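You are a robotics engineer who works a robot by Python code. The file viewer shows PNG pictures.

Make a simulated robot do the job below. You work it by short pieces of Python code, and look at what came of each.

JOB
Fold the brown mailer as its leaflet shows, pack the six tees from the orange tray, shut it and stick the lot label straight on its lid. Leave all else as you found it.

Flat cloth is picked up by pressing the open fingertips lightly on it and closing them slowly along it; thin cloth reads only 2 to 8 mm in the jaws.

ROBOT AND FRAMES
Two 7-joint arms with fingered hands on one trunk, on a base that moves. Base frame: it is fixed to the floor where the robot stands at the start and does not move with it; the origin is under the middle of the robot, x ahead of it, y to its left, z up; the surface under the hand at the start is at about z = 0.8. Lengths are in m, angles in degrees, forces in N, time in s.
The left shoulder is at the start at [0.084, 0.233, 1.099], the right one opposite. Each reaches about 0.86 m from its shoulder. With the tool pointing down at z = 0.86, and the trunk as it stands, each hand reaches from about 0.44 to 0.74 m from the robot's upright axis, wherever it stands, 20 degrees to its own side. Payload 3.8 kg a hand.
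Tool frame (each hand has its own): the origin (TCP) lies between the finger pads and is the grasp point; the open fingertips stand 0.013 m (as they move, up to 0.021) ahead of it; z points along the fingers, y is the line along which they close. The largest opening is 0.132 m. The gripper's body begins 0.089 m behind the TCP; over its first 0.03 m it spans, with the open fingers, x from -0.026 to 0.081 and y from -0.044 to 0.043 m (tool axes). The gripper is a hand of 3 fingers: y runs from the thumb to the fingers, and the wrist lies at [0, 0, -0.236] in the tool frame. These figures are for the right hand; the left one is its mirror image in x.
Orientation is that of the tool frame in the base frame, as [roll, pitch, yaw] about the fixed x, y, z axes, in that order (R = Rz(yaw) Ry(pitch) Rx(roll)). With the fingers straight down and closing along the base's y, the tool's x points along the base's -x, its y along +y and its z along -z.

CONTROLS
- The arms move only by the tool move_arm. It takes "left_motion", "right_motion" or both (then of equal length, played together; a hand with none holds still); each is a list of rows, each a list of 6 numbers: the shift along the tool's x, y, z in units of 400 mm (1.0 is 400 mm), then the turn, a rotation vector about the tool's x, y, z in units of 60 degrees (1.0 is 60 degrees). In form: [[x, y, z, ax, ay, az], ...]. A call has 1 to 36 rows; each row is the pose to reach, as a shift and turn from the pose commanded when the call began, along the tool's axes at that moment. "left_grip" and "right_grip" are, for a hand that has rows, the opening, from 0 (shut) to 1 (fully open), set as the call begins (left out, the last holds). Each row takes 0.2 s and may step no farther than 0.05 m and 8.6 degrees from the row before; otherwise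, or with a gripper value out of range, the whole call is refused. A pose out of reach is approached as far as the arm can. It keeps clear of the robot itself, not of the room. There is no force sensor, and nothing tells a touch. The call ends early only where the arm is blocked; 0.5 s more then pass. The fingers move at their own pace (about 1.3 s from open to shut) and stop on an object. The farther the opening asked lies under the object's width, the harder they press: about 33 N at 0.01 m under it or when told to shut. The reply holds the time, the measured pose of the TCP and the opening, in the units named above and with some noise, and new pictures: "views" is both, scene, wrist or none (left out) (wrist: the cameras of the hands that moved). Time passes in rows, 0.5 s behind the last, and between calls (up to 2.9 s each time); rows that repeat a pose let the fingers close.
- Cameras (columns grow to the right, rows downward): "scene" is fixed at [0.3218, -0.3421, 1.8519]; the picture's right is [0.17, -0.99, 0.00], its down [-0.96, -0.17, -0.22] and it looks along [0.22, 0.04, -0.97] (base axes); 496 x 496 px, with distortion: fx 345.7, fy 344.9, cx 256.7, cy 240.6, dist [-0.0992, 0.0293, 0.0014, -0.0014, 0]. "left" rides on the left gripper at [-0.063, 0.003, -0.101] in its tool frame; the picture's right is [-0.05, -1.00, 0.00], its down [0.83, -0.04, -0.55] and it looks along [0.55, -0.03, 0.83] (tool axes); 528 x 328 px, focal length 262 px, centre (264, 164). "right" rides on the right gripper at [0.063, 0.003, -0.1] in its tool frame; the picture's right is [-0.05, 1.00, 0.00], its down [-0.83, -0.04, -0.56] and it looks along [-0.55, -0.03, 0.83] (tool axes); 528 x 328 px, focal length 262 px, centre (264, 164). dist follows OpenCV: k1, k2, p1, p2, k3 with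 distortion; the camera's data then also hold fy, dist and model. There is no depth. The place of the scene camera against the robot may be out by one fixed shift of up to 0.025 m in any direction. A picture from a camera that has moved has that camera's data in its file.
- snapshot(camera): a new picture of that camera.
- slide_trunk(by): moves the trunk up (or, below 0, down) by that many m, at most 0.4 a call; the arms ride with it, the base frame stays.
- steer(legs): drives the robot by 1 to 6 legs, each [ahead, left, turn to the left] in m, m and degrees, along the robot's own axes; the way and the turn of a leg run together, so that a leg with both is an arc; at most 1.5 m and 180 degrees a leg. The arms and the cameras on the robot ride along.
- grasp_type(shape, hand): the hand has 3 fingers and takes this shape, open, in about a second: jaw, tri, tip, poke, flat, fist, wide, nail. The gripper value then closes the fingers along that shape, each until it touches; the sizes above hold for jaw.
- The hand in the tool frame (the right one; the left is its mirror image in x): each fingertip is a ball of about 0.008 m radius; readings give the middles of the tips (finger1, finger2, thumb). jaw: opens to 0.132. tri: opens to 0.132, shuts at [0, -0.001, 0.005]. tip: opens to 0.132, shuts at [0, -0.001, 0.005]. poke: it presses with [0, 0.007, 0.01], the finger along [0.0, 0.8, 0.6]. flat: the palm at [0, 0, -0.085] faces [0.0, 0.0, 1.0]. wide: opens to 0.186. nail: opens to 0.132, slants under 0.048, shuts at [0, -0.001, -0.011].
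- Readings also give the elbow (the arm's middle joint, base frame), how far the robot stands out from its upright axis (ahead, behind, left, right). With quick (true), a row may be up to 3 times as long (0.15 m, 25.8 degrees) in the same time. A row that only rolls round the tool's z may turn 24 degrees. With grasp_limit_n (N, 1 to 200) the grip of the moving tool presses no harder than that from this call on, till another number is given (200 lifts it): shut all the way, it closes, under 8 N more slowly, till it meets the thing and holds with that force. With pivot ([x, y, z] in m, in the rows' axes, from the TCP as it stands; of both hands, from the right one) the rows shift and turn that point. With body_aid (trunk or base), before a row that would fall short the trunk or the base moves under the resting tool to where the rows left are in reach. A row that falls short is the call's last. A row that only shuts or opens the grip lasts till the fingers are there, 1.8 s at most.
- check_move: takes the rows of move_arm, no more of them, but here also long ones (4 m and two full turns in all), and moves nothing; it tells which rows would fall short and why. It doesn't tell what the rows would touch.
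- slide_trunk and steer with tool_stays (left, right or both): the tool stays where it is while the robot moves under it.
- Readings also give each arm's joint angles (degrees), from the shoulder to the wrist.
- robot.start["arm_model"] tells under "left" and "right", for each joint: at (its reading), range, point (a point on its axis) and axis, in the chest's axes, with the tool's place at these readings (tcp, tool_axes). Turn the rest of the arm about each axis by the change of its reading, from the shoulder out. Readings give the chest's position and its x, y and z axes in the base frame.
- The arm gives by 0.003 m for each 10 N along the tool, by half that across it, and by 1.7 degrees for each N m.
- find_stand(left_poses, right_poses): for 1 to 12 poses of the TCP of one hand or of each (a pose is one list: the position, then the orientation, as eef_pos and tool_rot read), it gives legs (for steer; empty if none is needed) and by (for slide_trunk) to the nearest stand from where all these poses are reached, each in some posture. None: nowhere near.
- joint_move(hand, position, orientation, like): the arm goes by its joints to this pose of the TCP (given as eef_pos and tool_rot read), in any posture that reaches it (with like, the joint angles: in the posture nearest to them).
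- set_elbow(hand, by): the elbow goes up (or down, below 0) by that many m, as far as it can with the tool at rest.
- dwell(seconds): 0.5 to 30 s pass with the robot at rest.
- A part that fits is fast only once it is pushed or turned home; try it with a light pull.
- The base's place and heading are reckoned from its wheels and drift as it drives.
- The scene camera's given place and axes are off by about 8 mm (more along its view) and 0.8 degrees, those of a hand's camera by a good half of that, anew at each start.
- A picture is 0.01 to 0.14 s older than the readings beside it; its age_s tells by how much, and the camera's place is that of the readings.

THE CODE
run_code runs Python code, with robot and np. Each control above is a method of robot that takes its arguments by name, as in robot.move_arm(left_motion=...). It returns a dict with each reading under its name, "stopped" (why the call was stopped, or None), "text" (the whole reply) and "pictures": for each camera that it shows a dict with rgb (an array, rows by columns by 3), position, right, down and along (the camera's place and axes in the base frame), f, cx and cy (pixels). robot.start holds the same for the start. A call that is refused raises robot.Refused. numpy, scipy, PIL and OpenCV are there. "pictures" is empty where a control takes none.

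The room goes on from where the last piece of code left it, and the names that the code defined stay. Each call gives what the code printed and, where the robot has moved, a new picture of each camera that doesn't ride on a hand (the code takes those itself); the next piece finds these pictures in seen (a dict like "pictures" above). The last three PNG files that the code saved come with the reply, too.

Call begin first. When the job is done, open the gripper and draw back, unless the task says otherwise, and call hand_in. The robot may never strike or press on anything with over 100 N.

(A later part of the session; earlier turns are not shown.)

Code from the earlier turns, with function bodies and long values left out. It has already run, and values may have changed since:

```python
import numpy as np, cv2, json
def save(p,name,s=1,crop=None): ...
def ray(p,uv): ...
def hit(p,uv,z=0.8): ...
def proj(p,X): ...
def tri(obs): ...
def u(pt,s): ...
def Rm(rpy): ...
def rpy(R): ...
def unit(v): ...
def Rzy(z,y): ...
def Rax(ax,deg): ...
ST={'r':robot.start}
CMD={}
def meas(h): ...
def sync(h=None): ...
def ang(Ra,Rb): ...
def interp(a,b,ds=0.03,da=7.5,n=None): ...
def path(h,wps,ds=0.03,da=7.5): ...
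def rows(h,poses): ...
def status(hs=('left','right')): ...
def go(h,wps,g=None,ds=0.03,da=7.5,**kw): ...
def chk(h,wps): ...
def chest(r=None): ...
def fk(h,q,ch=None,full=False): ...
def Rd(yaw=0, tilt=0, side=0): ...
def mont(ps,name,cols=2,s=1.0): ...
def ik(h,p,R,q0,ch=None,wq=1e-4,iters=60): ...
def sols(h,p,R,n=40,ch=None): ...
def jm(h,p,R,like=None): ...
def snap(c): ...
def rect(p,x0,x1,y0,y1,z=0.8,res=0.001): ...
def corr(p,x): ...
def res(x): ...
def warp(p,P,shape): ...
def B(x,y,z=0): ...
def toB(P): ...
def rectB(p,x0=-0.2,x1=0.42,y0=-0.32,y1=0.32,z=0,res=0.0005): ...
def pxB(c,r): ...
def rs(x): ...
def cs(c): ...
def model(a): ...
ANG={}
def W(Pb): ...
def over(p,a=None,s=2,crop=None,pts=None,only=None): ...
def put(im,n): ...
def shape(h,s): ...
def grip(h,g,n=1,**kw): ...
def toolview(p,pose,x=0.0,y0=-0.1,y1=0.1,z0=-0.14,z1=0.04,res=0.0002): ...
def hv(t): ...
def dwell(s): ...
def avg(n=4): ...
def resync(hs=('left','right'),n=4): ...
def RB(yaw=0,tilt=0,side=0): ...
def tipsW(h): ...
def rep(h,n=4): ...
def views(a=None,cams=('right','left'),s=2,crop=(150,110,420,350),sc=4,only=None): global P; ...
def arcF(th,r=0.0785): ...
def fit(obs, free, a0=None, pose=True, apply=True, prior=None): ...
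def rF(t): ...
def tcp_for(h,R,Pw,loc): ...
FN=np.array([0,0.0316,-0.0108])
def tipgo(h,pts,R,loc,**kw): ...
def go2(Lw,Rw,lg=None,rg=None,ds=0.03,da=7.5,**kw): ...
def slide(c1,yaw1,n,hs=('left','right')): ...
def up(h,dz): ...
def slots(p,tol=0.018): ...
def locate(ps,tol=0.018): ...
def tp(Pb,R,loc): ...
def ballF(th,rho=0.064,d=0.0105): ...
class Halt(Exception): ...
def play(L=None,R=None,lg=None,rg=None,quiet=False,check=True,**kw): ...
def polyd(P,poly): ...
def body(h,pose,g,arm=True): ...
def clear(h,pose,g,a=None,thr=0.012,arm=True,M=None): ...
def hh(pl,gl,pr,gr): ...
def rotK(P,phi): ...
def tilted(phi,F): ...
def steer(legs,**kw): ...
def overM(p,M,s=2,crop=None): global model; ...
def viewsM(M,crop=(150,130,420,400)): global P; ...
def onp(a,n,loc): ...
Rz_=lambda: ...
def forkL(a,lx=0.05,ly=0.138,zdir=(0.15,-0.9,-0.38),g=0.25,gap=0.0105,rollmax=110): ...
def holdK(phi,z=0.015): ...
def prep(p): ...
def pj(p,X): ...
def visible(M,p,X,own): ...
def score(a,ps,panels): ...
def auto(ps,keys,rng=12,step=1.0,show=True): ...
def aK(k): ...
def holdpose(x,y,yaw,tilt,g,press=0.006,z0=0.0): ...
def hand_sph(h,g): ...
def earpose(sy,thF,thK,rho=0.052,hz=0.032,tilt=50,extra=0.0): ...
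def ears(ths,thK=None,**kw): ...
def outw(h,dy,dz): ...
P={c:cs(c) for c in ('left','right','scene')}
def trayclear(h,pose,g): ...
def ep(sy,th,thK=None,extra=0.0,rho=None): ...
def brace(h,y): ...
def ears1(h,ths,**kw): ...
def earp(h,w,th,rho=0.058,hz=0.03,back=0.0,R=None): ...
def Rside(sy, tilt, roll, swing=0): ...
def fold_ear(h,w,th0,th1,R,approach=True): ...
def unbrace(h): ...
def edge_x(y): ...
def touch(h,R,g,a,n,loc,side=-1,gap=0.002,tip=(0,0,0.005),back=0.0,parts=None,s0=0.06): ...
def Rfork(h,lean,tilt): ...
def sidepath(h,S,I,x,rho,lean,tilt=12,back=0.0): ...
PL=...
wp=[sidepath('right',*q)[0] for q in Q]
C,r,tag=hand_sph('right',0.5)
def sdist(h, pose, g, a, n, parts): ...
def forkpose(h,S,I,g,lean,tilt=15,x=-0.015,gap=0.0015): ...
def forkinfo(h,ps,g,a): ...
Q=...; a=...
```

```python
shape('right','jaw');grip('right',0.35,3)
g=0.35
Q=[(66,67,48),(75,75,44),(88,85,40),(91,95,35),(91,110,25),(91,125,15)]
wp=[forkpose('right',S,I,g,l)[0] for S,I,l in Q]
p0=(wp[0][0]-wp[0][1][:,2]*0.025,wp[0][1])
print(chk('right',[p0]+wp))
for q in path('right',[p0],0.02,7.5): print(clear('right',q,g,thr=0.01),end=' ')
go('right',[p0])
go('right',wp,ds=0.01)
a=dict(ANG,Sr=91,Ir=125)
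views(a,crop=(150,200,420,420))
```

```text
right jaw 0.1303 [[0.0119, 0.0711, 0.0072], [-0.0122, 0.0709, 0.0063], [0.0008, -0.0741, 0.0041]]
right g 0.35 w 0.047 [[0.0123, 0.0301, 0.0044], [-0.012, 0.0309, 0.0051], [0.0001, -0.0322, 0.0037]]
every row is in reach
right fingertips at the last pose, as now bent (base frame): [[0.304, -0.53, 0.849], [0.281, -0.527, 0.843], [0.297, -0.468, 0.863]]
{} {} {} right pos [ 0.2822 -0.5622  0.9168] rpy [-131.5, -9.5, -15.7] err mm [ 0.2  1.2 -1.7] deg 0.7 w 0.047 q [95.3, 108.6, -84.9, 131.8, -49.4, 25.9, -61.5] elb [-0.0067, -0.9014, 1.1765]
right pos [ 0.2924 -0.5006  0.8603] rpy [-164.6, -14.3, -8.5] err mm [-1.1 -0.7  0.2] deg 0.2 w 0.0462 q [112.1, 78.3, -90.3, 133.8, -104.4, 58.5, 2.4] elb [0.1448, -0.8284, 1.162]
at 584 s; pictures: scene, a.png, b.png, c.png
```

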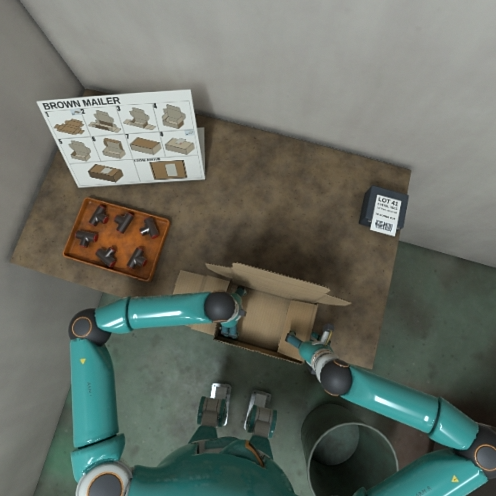

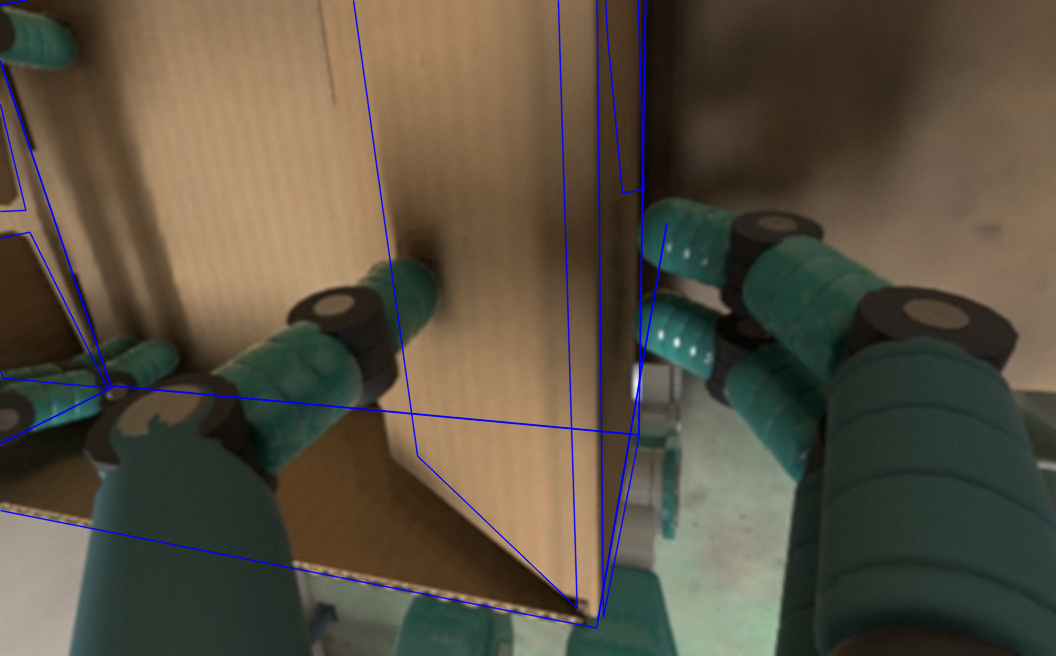

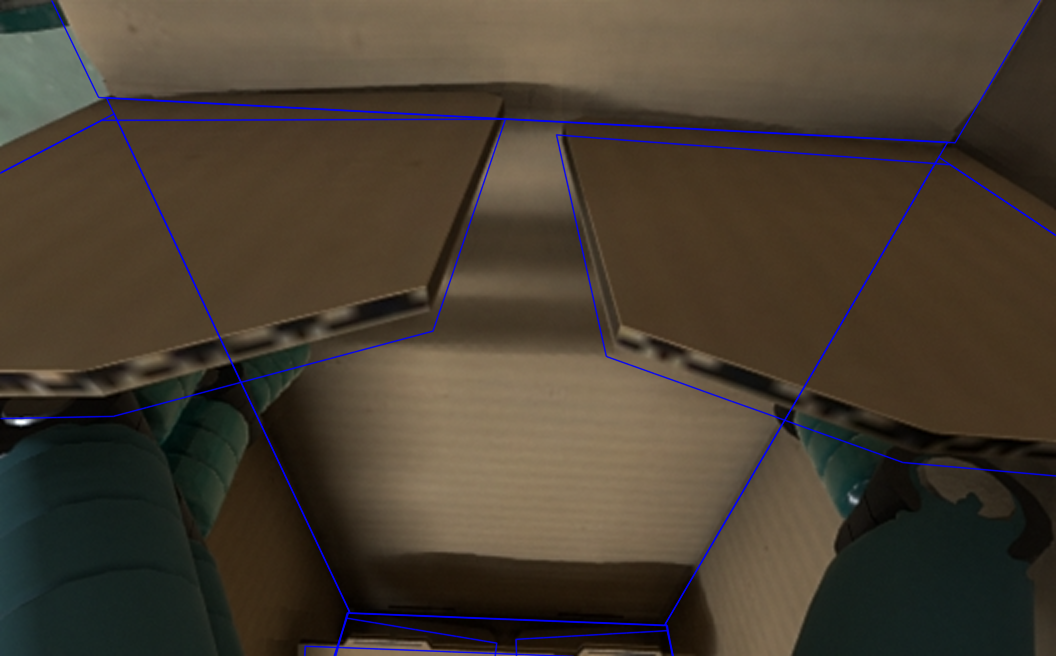

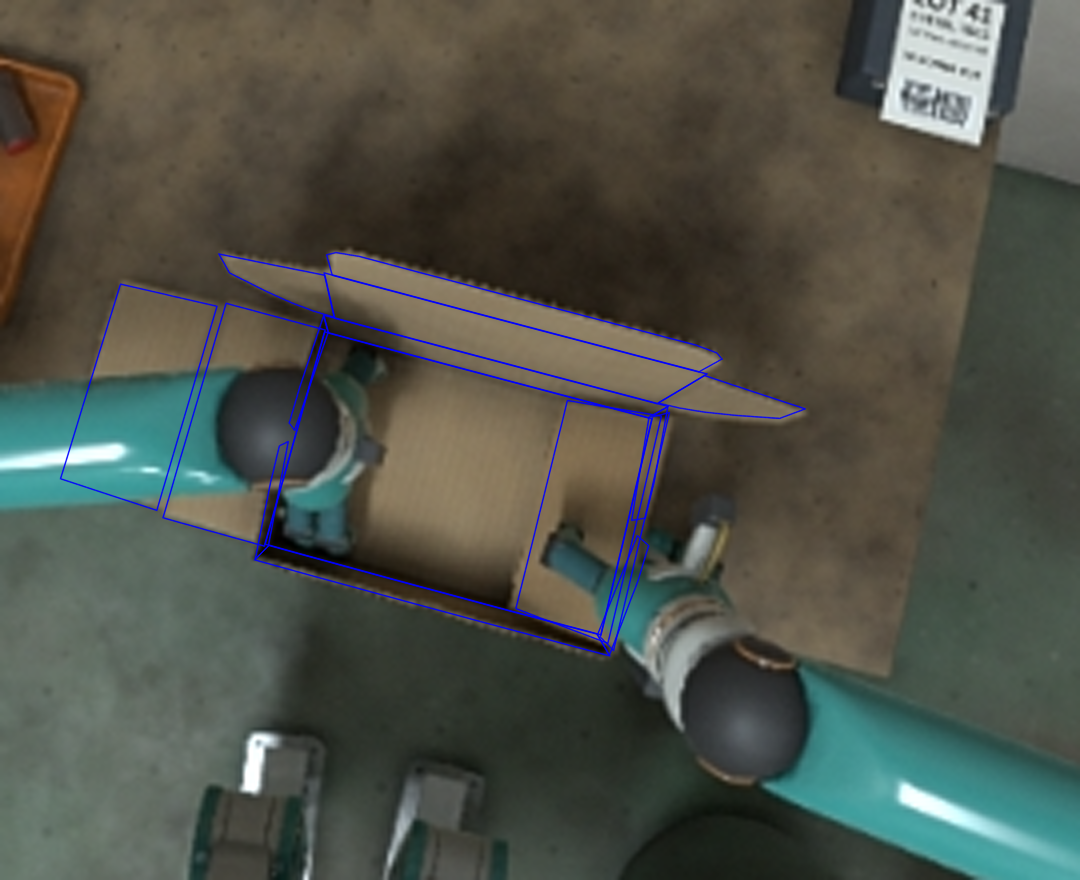

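```python
go('right',[forkpose('right',S,I,0.35,l)[0] for S,I,l in [(91,135,8),(91,146,3)]],ds=0.008)
print(ST['r']['right_fingertips'])
g=0.27
ps=forkpose('right',91,153,g,3)[0];print(toB(CMD['right'][0]),toB(ps[0]))
play(R=[ps]*3,rg=g)
print(ST['r']['right_fingertips'])
a=dict(ANG,Sr=91,Ir=153)
views(a,crop=(150,200,420,420))
```

```text
right pos [ 0.2926 -0.4981  0.8329] rpy [-176.8, -14.9, -5.1] err mm [-1.1 -0.4 -0.3] deg 0.2 w 0.0471 q [113.5, 67.8, -93.1, 130.6, -107.3, 69.8, 7.0] elb [0.1868, -0.784, 1.1528]
[[0.0123, 0.0301, 0.0044], [-0.012, 0.0309, 0.0051], [0.0001, -0.0322, 0.0037]]
[-0.015  -0.1076  0.0302] [-0.015  -0.1138  0.0368]
right pos [ 0.2923 -0.5026  0.8395] rpy [-176.9, -15.0, -5.0] err mm [-0.9  1.3 -0.3] deg 0.3 w 0.04 q [113.9, 69.1, -92.8, 131.3, -106.5, 70.1, 6.2] elb [0.1821, -0.7925, 1.1606]
[[0.0121, 0.0252, 0.0046], [-0.0121, 0.0246, 0.0052], [-0.0006, -0.03, 0.004]]
at 586 s; pictures: scene, a.png, b.png, c.png
```

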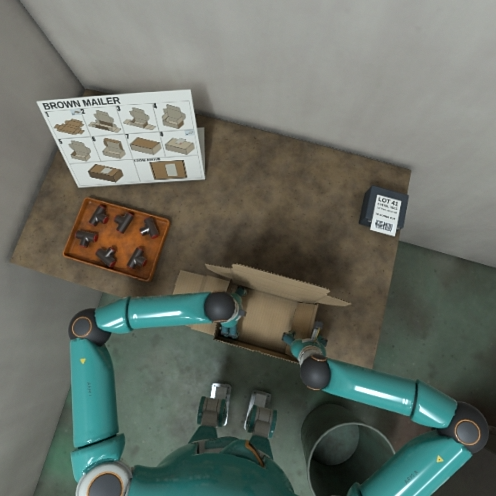

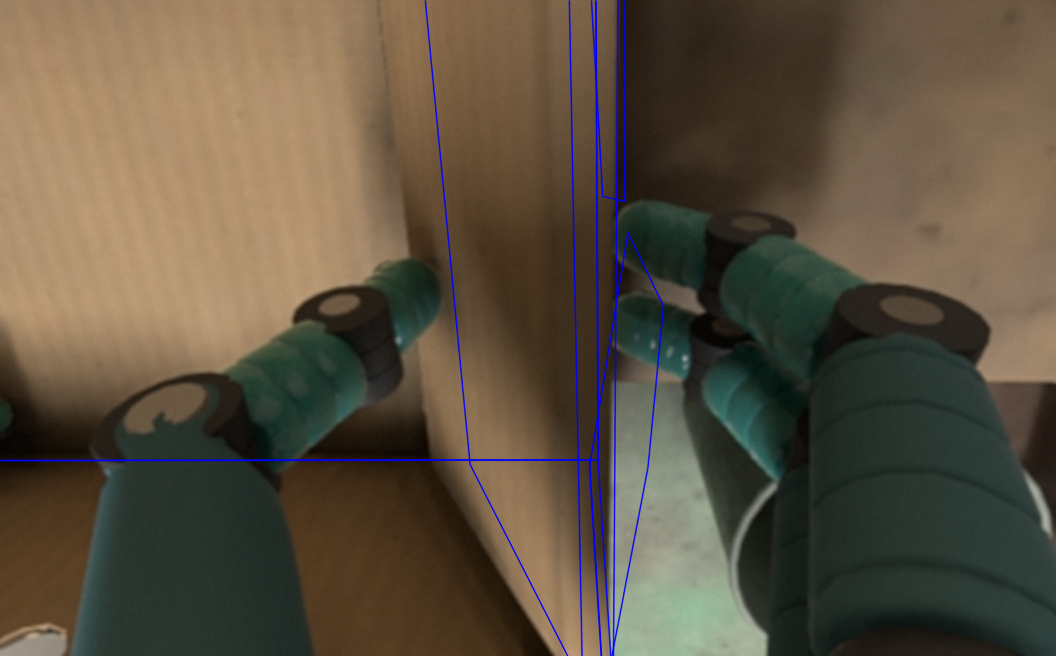

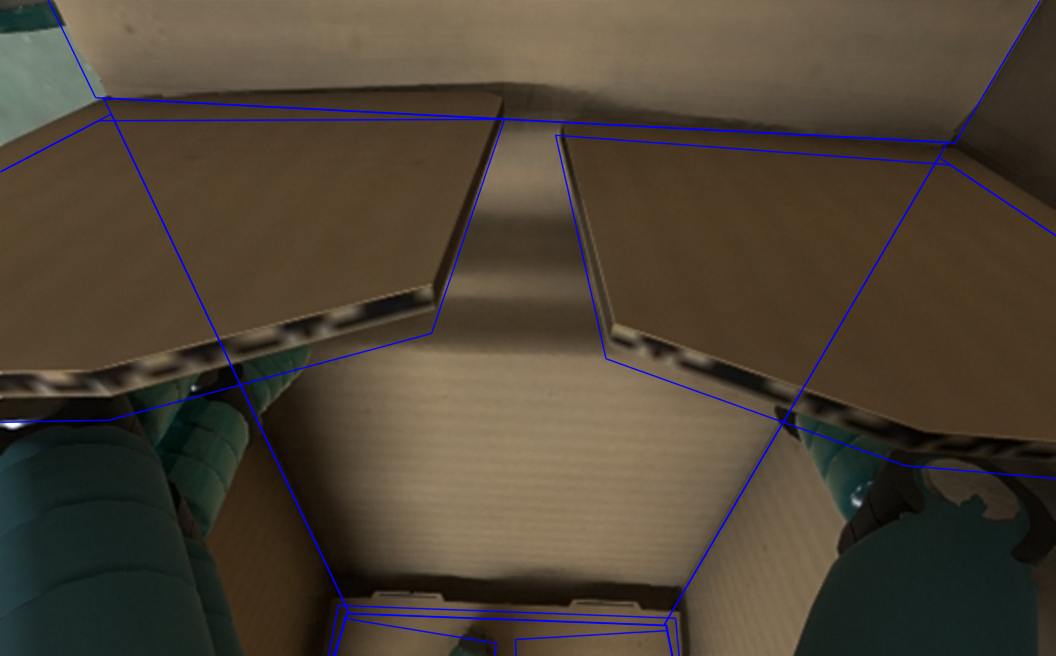

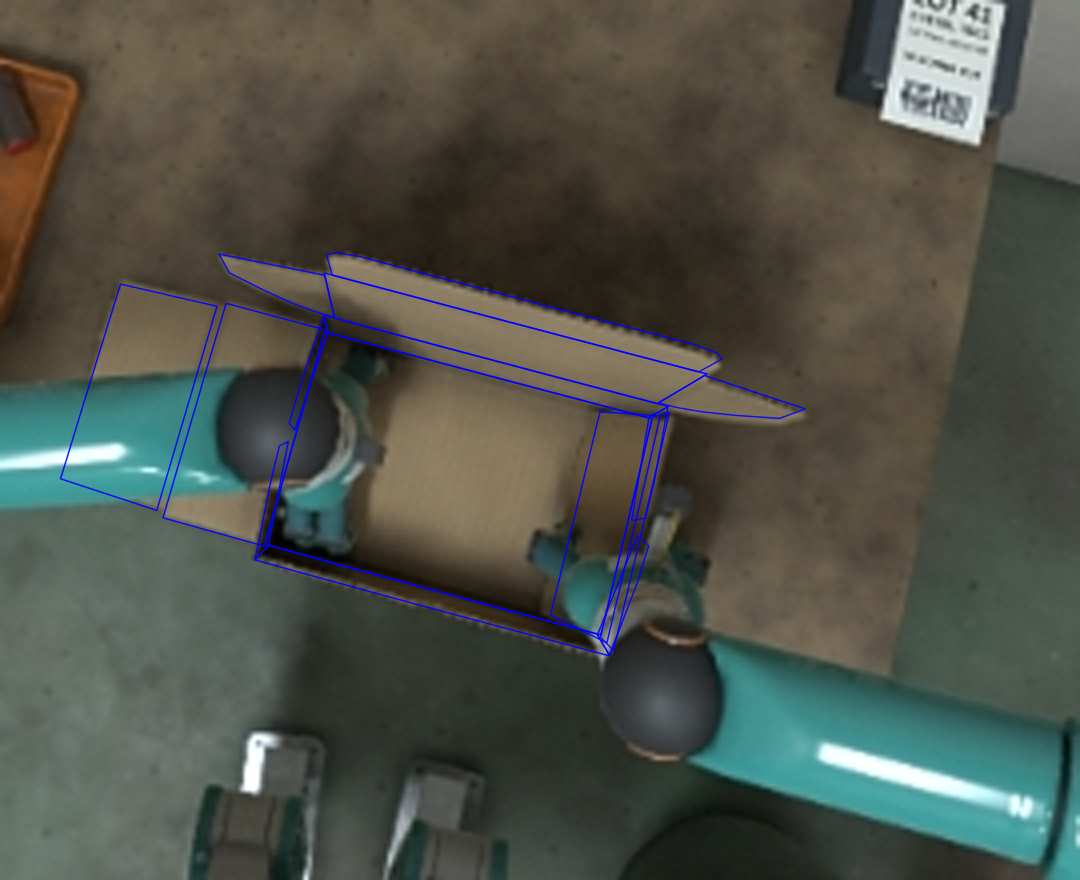

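```python
grip('right',0.27,4)
g=0.19
ps=forkpose('right',91,162,g,3)[0];print(toB(CMD['right'][0]),toB(ps[0]))
play(R=[ps]*3,rg=g)
print(ST['r']['right_fingertips'])
grip('right',g,4)
```

```text
right g 0.27 w 0.0348 [[0.0116, 0.0262, 0.0057], [-0.0124, 0.0255, 0.0066], [-0.0005, -0.0275, 0.0047]]
[-0.015  -0.1138  0.0368] [-0.015 -0.12   0.048]
right pos [ 0.2907 -0.5089  0.8498] rpy [-176.8, -14.6, -5.1] err mm [-2.   1.2 -1.2] deg 0.4 w 0.0239 q [114.9, 71.0, -91.9, 131.6, -104.0, 70.6, 4.3] elb [0.1788, -0.7967, 1.1648]
[[0.0118, 0.0228, 0.0059], [-0.012, 0.0224, 0.0055], [0.0001, -0.0251, 0.0055]]
right g 0.19 w 0.0245 [[0.0115, 0.0208, 0.0051], [-0.0116, 0.0201, 0.0054], [-0.0011, -0.0221, 0.0048]]
at 590 s; pictures: scene
```

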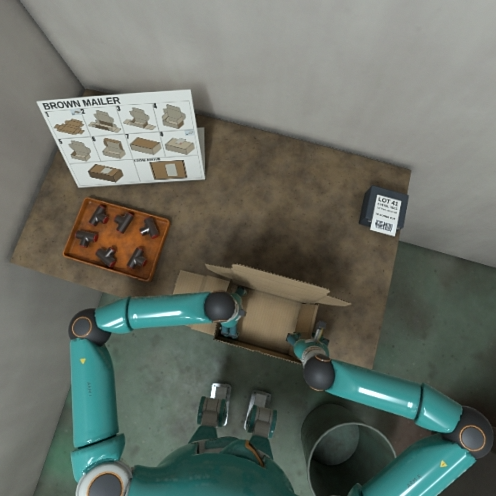

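```python
def forkz(h,g,z,S=90.5,lean=2,tilt=15,x=-0.015):
    sy=1 if h=='left' else -1;R=Rfork(h,lean,tilt)
    yw=0.128-(z-0.005)*np.tan(np.radians(S-90))+0.0015
    return (B(x,sy*(yw-0.066*g),z),R)
go('right',[forkz('right',0.19,0.026)],ds=0.006)
g=0.13
play(R=[forkz('right',0.16,0.026)]*2+[forkz('right',g,0.026)]*2,rg=g);grip('right',g,4)
a=dict(ANG,Sr=91,Ir=172)
views(a,crop=(150,200,420,420))
```

```text
right pos [ 0.2928 -0.506   0.8282] rpy [-177.8, -14.4, -4.5] err mm [-0.1  0.8 -0.8] deg 0.8 w 0.0248 q [114.6, 68.5, -94.7, 130.6, -106.8, 69.6, 5.9] elb [0.1914, -0.7902, 1.1544]
right pos [ 0.2919 -0.5076  0.8286] rpy [-177.7, -14.6, -4.9] err mm [-0.7  3.2 -0.4] deg 0.5 w 0.0224 q [114.4, 68.9, -94.7, 130.9, -107.2, 69.5, 6.3] elb [0.1874, -0.7921, 1.1559]
right g 0.13 w 0.0219 [[0.0123, 0.0164, 0.0038], [-0.0123, 0.0161, 0.0043], [0.0002, -0.0201, 0.0041]]
at 593 s; pictures: scene, a.png, b.png, c.png
```

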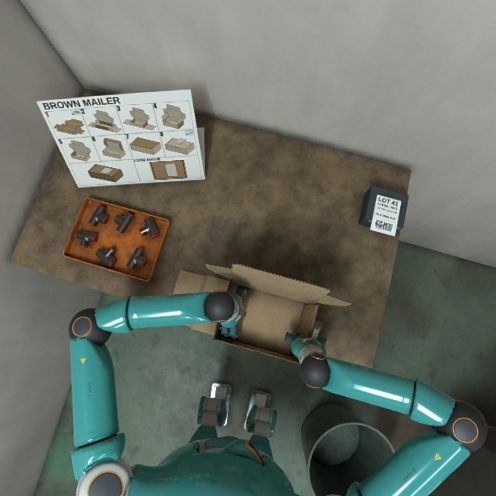

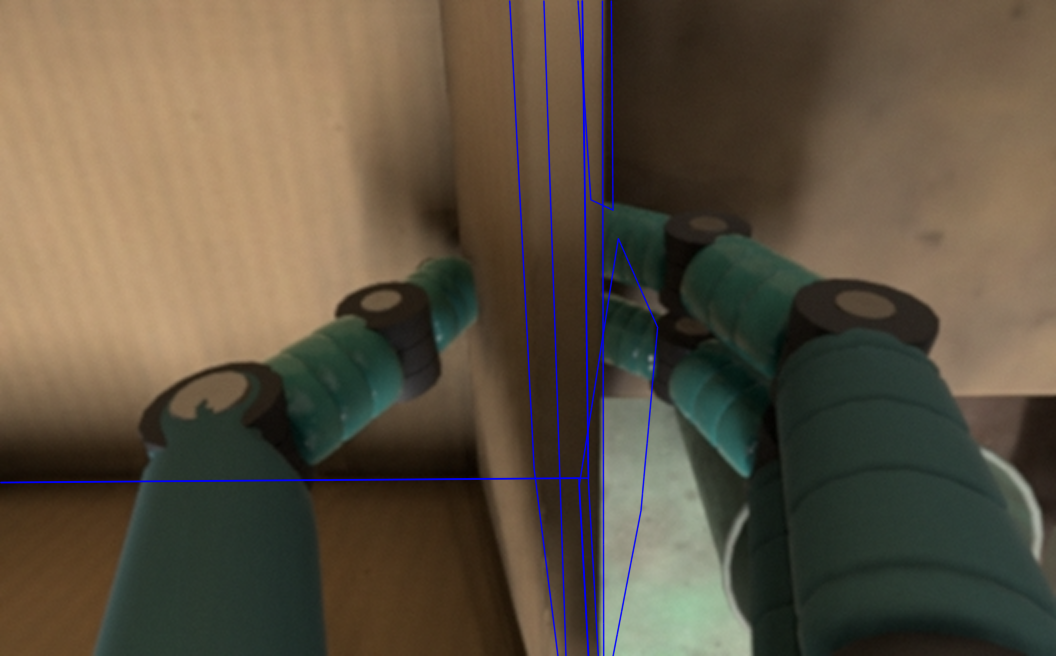

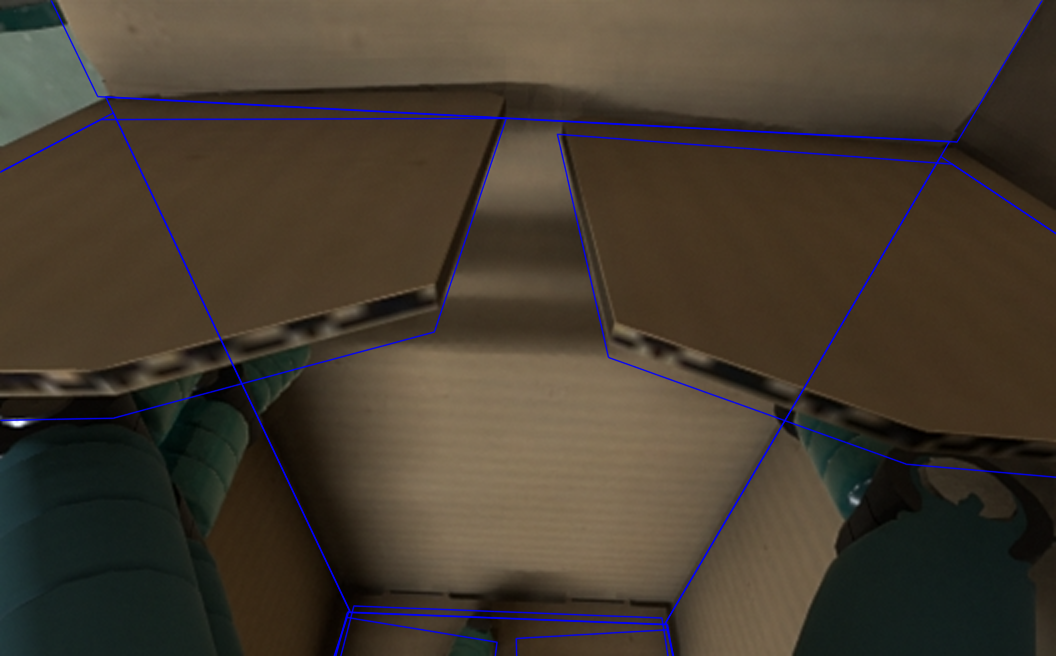

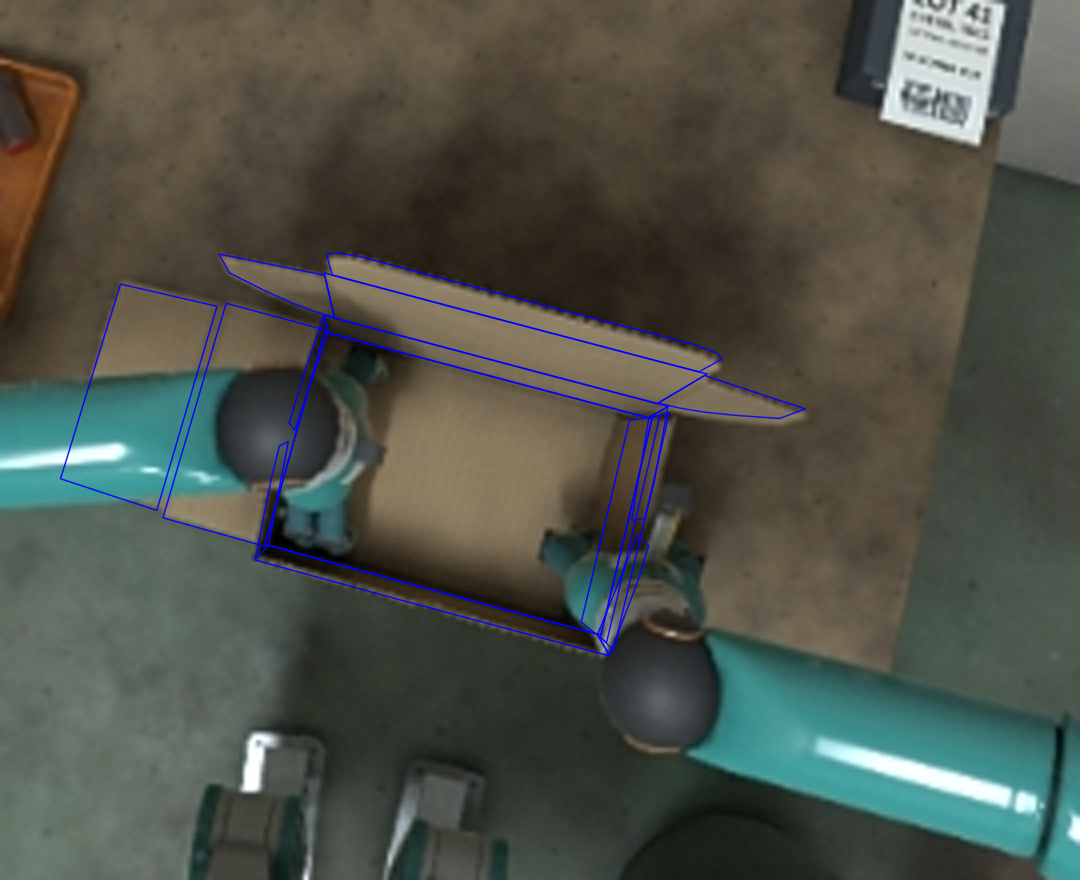

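```python
def sq(h,g,z=0.026,n=4,S=90.5):
    f=np.array(ST['r'][h+'_fingertips']);ge=(f[:2,1].mean()-0.008)/0.066
    ps=forkz(h,ge,z,S)
    play(R=[ps]*n,rg=g,quiet=True) if h=='right' else play(L=[ps]*n,lg=g,quiet=True)
    f=np.array(ST['r'][h+'_fingertips']);m=meas(h);Tb=toB(f@m[1].T+m[0])
    print('g',g,'w',ST['r'][h+'_width'],'tips y',f[:,1],'box y',np.round(Tb[:,1],4),'err',np.round((m[0]-CMD[h][0])*1000,1))
for g in (0.10,0.10,0.07,0.07): sq('right',g)
a=dict(ANG,Sr=91,Ir=175)
views(a,crop=(150,200,420,420))
```

```text
g 0.1 w 0.0135 tips y [ 0.0119  0.0117 -0.0112] box y [-0.1341 -0.1337 -0.111 ] err [-1.8 -1.  -1.9]
g 0.1 w 0.0129 tips y [ 0.014   0.0155 -0.0159] box y [-0.1386 -0.1398 -0.1085] err [-0.3  0.9 -0.5]
g 0.07 w 0.0095 tips y [ 0.0115  0.0117 -0.0109] box y [-0.1327 -0.1327 -0.1103] err [ 0.   1.3 -1. ]
g 0.07 w 0.0103 tips y [ 0.0115  0.013  -0.0153] box y [-0.1368 -0.1381 -0.1099] err [-0.7  0.4 -0.4]
at 598 s; pictures: scene, a.png, b.png, c.png
```

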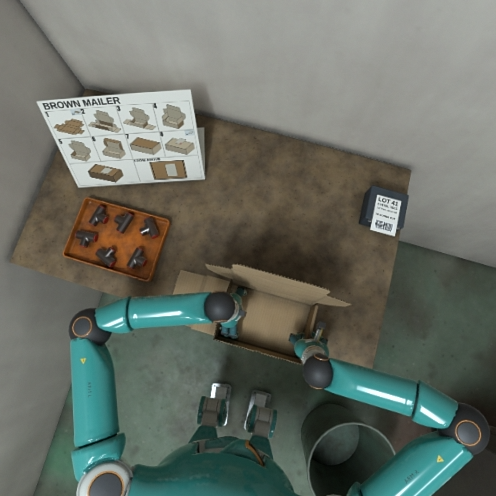

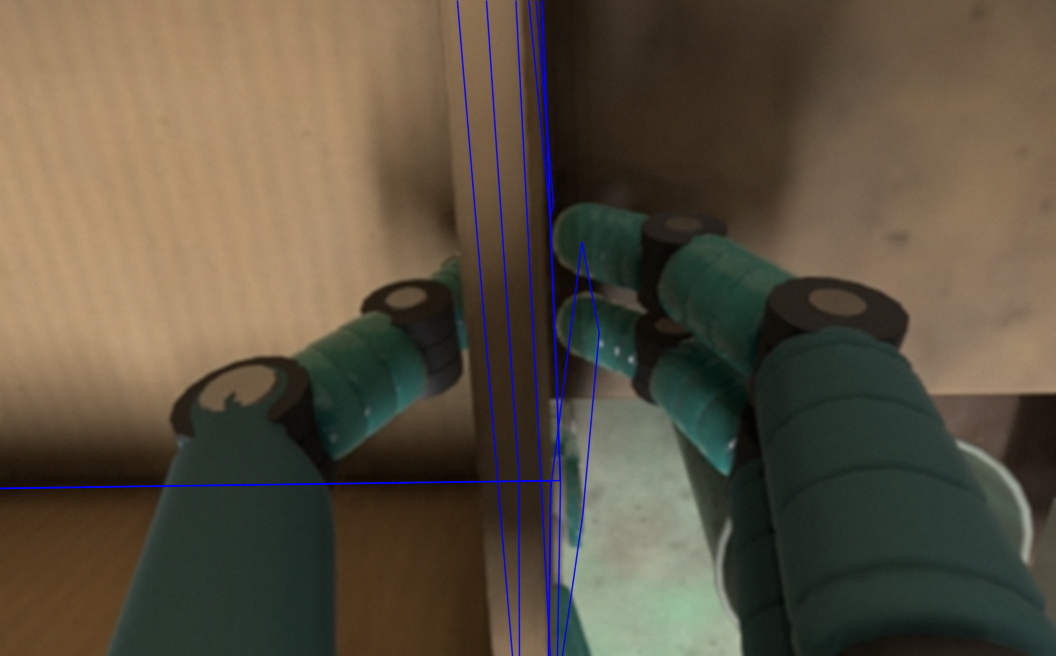

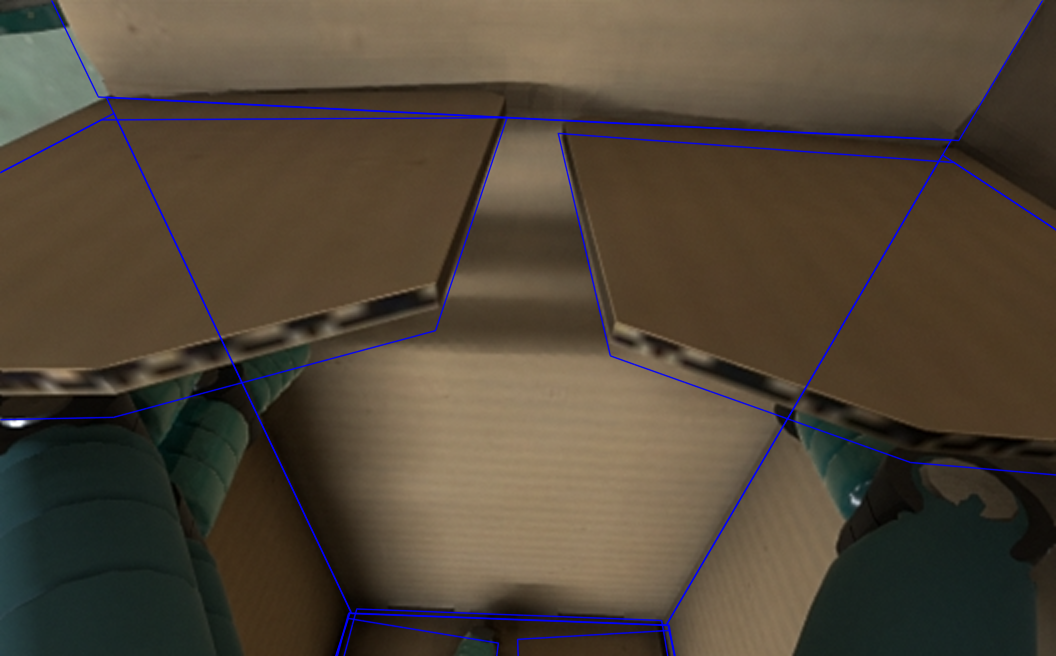

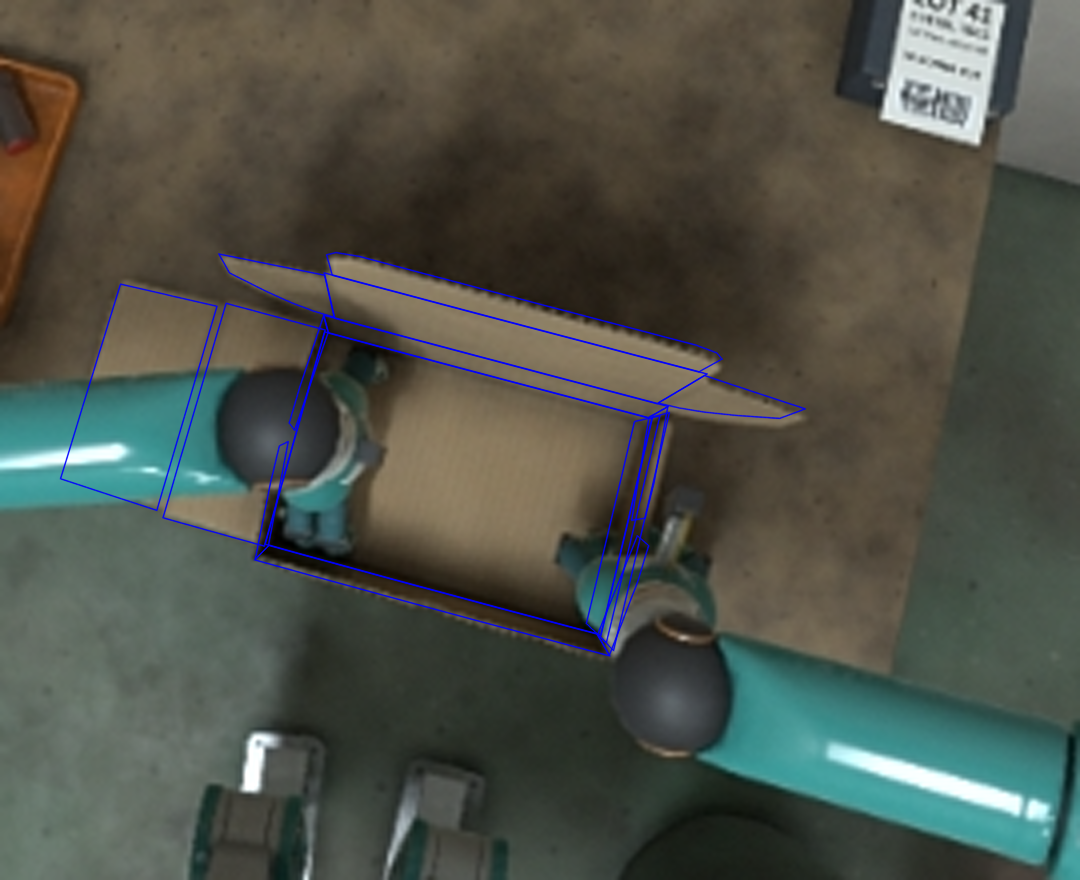

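```python
ps=(B(-0.015,-0.1238,0.026),CMD['right'][1])
play(R=[ps]*5,rg=0.0);print(ST['r']['right_fingertips'])
grip('right',0.3,4)
a=dict(ANG,Sr=90,Ir=180)
views(a,crop=(150,200,420,420))
```

```text
right pos [ 0.2913 -0.5143  0.8275] rpy [-178.4, -14.6, -5.0] err mm [-1.1 -0.5 -1.5] deg 0.6 w 0.0063 q [114.1, 69.6, -94.8, 131.1, -107.4, 70.0, 5.9] elb [0.1838, -0.7915, 1.1559]
[[0.0116, 0.0079, 0.0049], [-0.012, 0.0079, 0.004], [-0.0007, -0.0118, 0.0042]]
right g 0.3 w 0.0408 [[0.0119, 0.0281, 0.0051], [-0.0123, 0.0278, 0.0039], [-0.0003, -0.0286, 0.0039]]
at 601 s; pictures: scene, a.png, b.png, c.png
```

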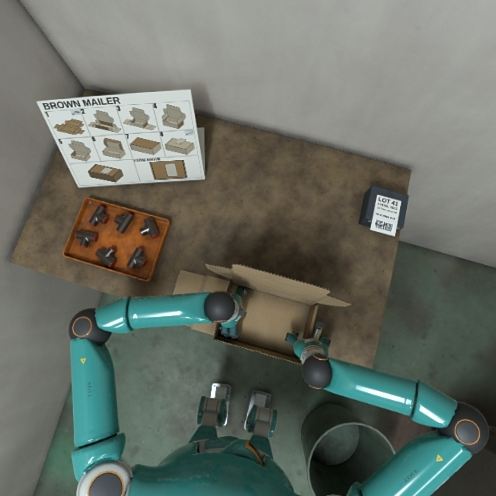

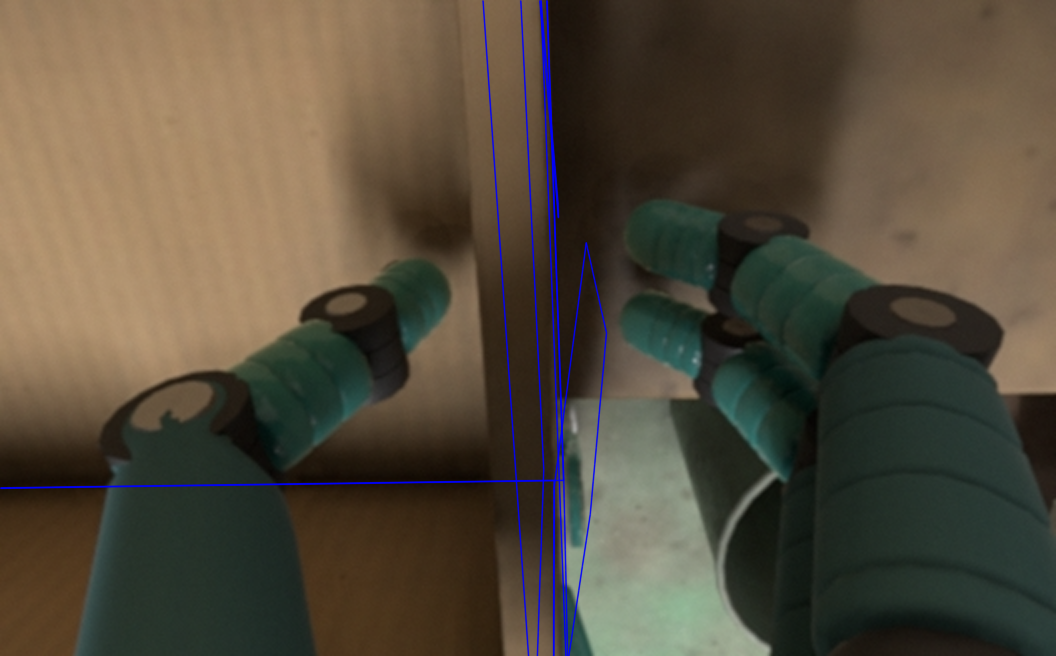

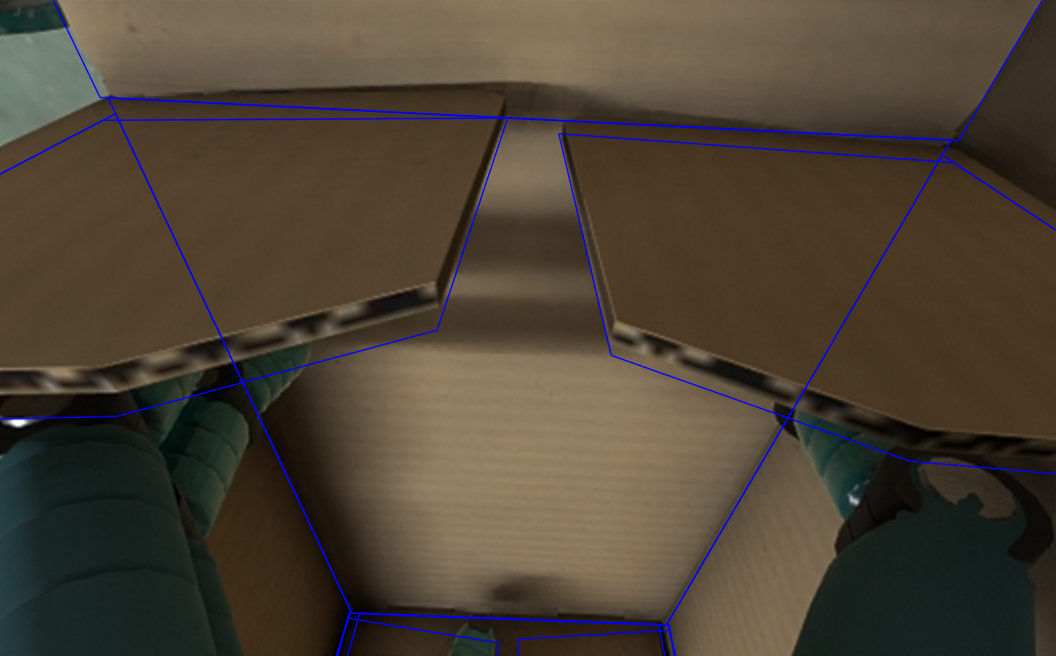

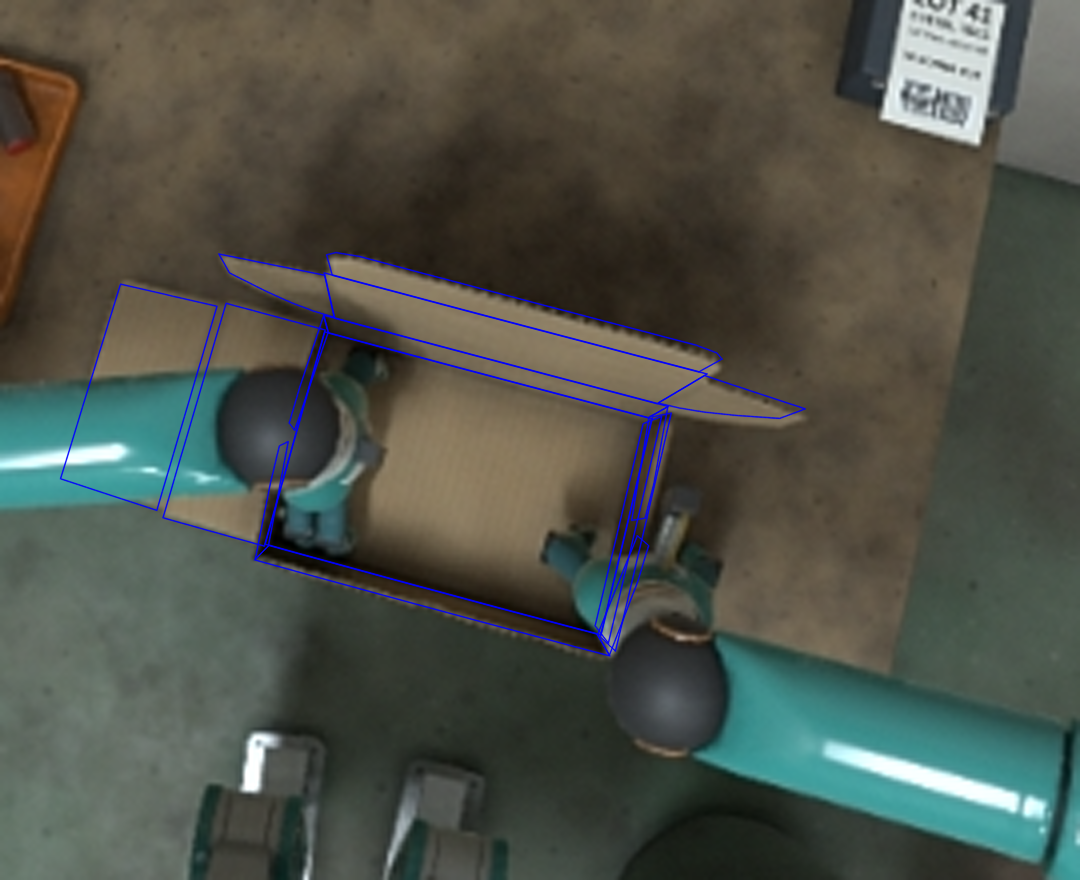

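```python
ANG.update(Sr=90,Ir=180,Fr=90,Kr=90,F=87,K=87)
Rb=holdpose(0,-0.075,90,10,0.8,0.005)
hi=(Rb[0]+np.array([0,0,0.10]),Rb[1])
w1=(CMD['right'][0]+np.array([0,0,0.085]),CMD['right'][1])
print(chk('right',[w1,hi,Rb]))
for q in path('right',[w1,hi],0.03,15): print(clear('right',q,0.3,thr=0.012),hh(CMD['left'],0.8,q,0.8)[0],end=' | ')
print()
print(clear('right',Rb,0.8,thr=0.015),hh(CMD['left'],0.8,Rb,0.8))
for q in PL[7:]:
    ps,a=sidepath('left',*q);print(q,hh(ps,'nail',Rb,0.8))
```

```text
every row is in reach
right fingertips at the last pose, as now bent (base frame): [[0.281, -0.475, 0.804], [0.283, -0.452, 0.808], [0.339, -0.468, 0.805]]
{} 104 | {} 97 | {} 94 | {} 86 | {} 84 | {} 88 | {} 95 | {} 104 | {} 113 | {} 113 | 
{'base': (-6, 'f3'), 'F': (4, 'f2'), 'Fr': (15, 'f1'), 'K': (10, 't2'), 'Ir': (11, 'f1'), 'table': (-3, 'f3')} (72, 'aux', 'aux')
(90, 20, -0.02, 0.052, 20, 15) (72, 't2', 'aux')
(91, 50, -0.02, 0.05, 20, 15) (44, 't2', 'aux')
(91, 80, -0.02, 0.048, 15, 15) (27, 't2', 'aux')
(91, 100, -0.02, 0.048, 5, 15) (19, 't1', 'aux')
(91, 115, -0.02, 0.048, -5, 15) (28, 't1', 'f1')
at 601 s; pictures: scene
```

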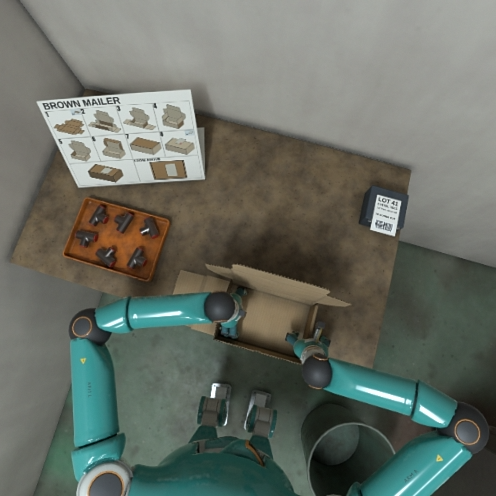

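```python
gB=0.72
Rb=holdpose(0.006,-0.078,90,9,gB,0.0055)
hi=(Rb[0]+np.array([0,0,0.10]),Rb[1])
print(clear('right',Rb,gB,thr=0.015))
go('right',[w1],quiet=True);go('right',[hi],g=gB,quiet=True)
go('right',[(Rb[0]+np.array([0,0,0.015]),Rb[1])],quiet=True)
go('right',[Rb],ds=0.005)
go('left',[(CMD['left'][0]+np.array([0,0,0.012]),CMD['left'][1])],ds=0.006,quiet=True)
go('left',[(CMD['left'][0]+np.array([0,0,0.10]),CMD['left'][1])])
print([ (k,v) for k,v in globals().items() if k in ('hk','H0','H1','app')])
q0=sidepath('left',*PL[0])[0];print(toB(q0[0]+q0[1]@np.array(FN)))
views(ANG,crop=(150,200,420,420))
```

```text
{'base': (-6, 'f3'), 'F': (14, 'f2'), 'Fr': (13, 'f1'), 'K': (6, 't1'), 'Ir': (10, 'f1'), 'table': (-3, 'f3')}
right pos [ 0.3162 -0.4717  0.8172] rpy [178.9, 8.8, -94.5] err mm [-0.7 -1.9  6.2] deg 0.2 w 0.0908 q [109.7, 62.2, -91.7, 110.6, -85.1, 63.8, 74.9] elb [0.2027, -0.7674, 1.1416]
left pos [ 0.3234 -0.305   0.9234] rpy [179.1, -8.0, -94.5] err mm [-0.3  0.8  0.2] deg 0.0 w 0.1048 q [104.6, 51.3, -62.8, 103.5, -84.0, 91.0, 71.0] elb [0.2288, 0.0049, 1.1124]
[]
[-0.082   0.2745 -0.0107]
at 611 s; pictures: scene, a.png, b.png, c.png
```

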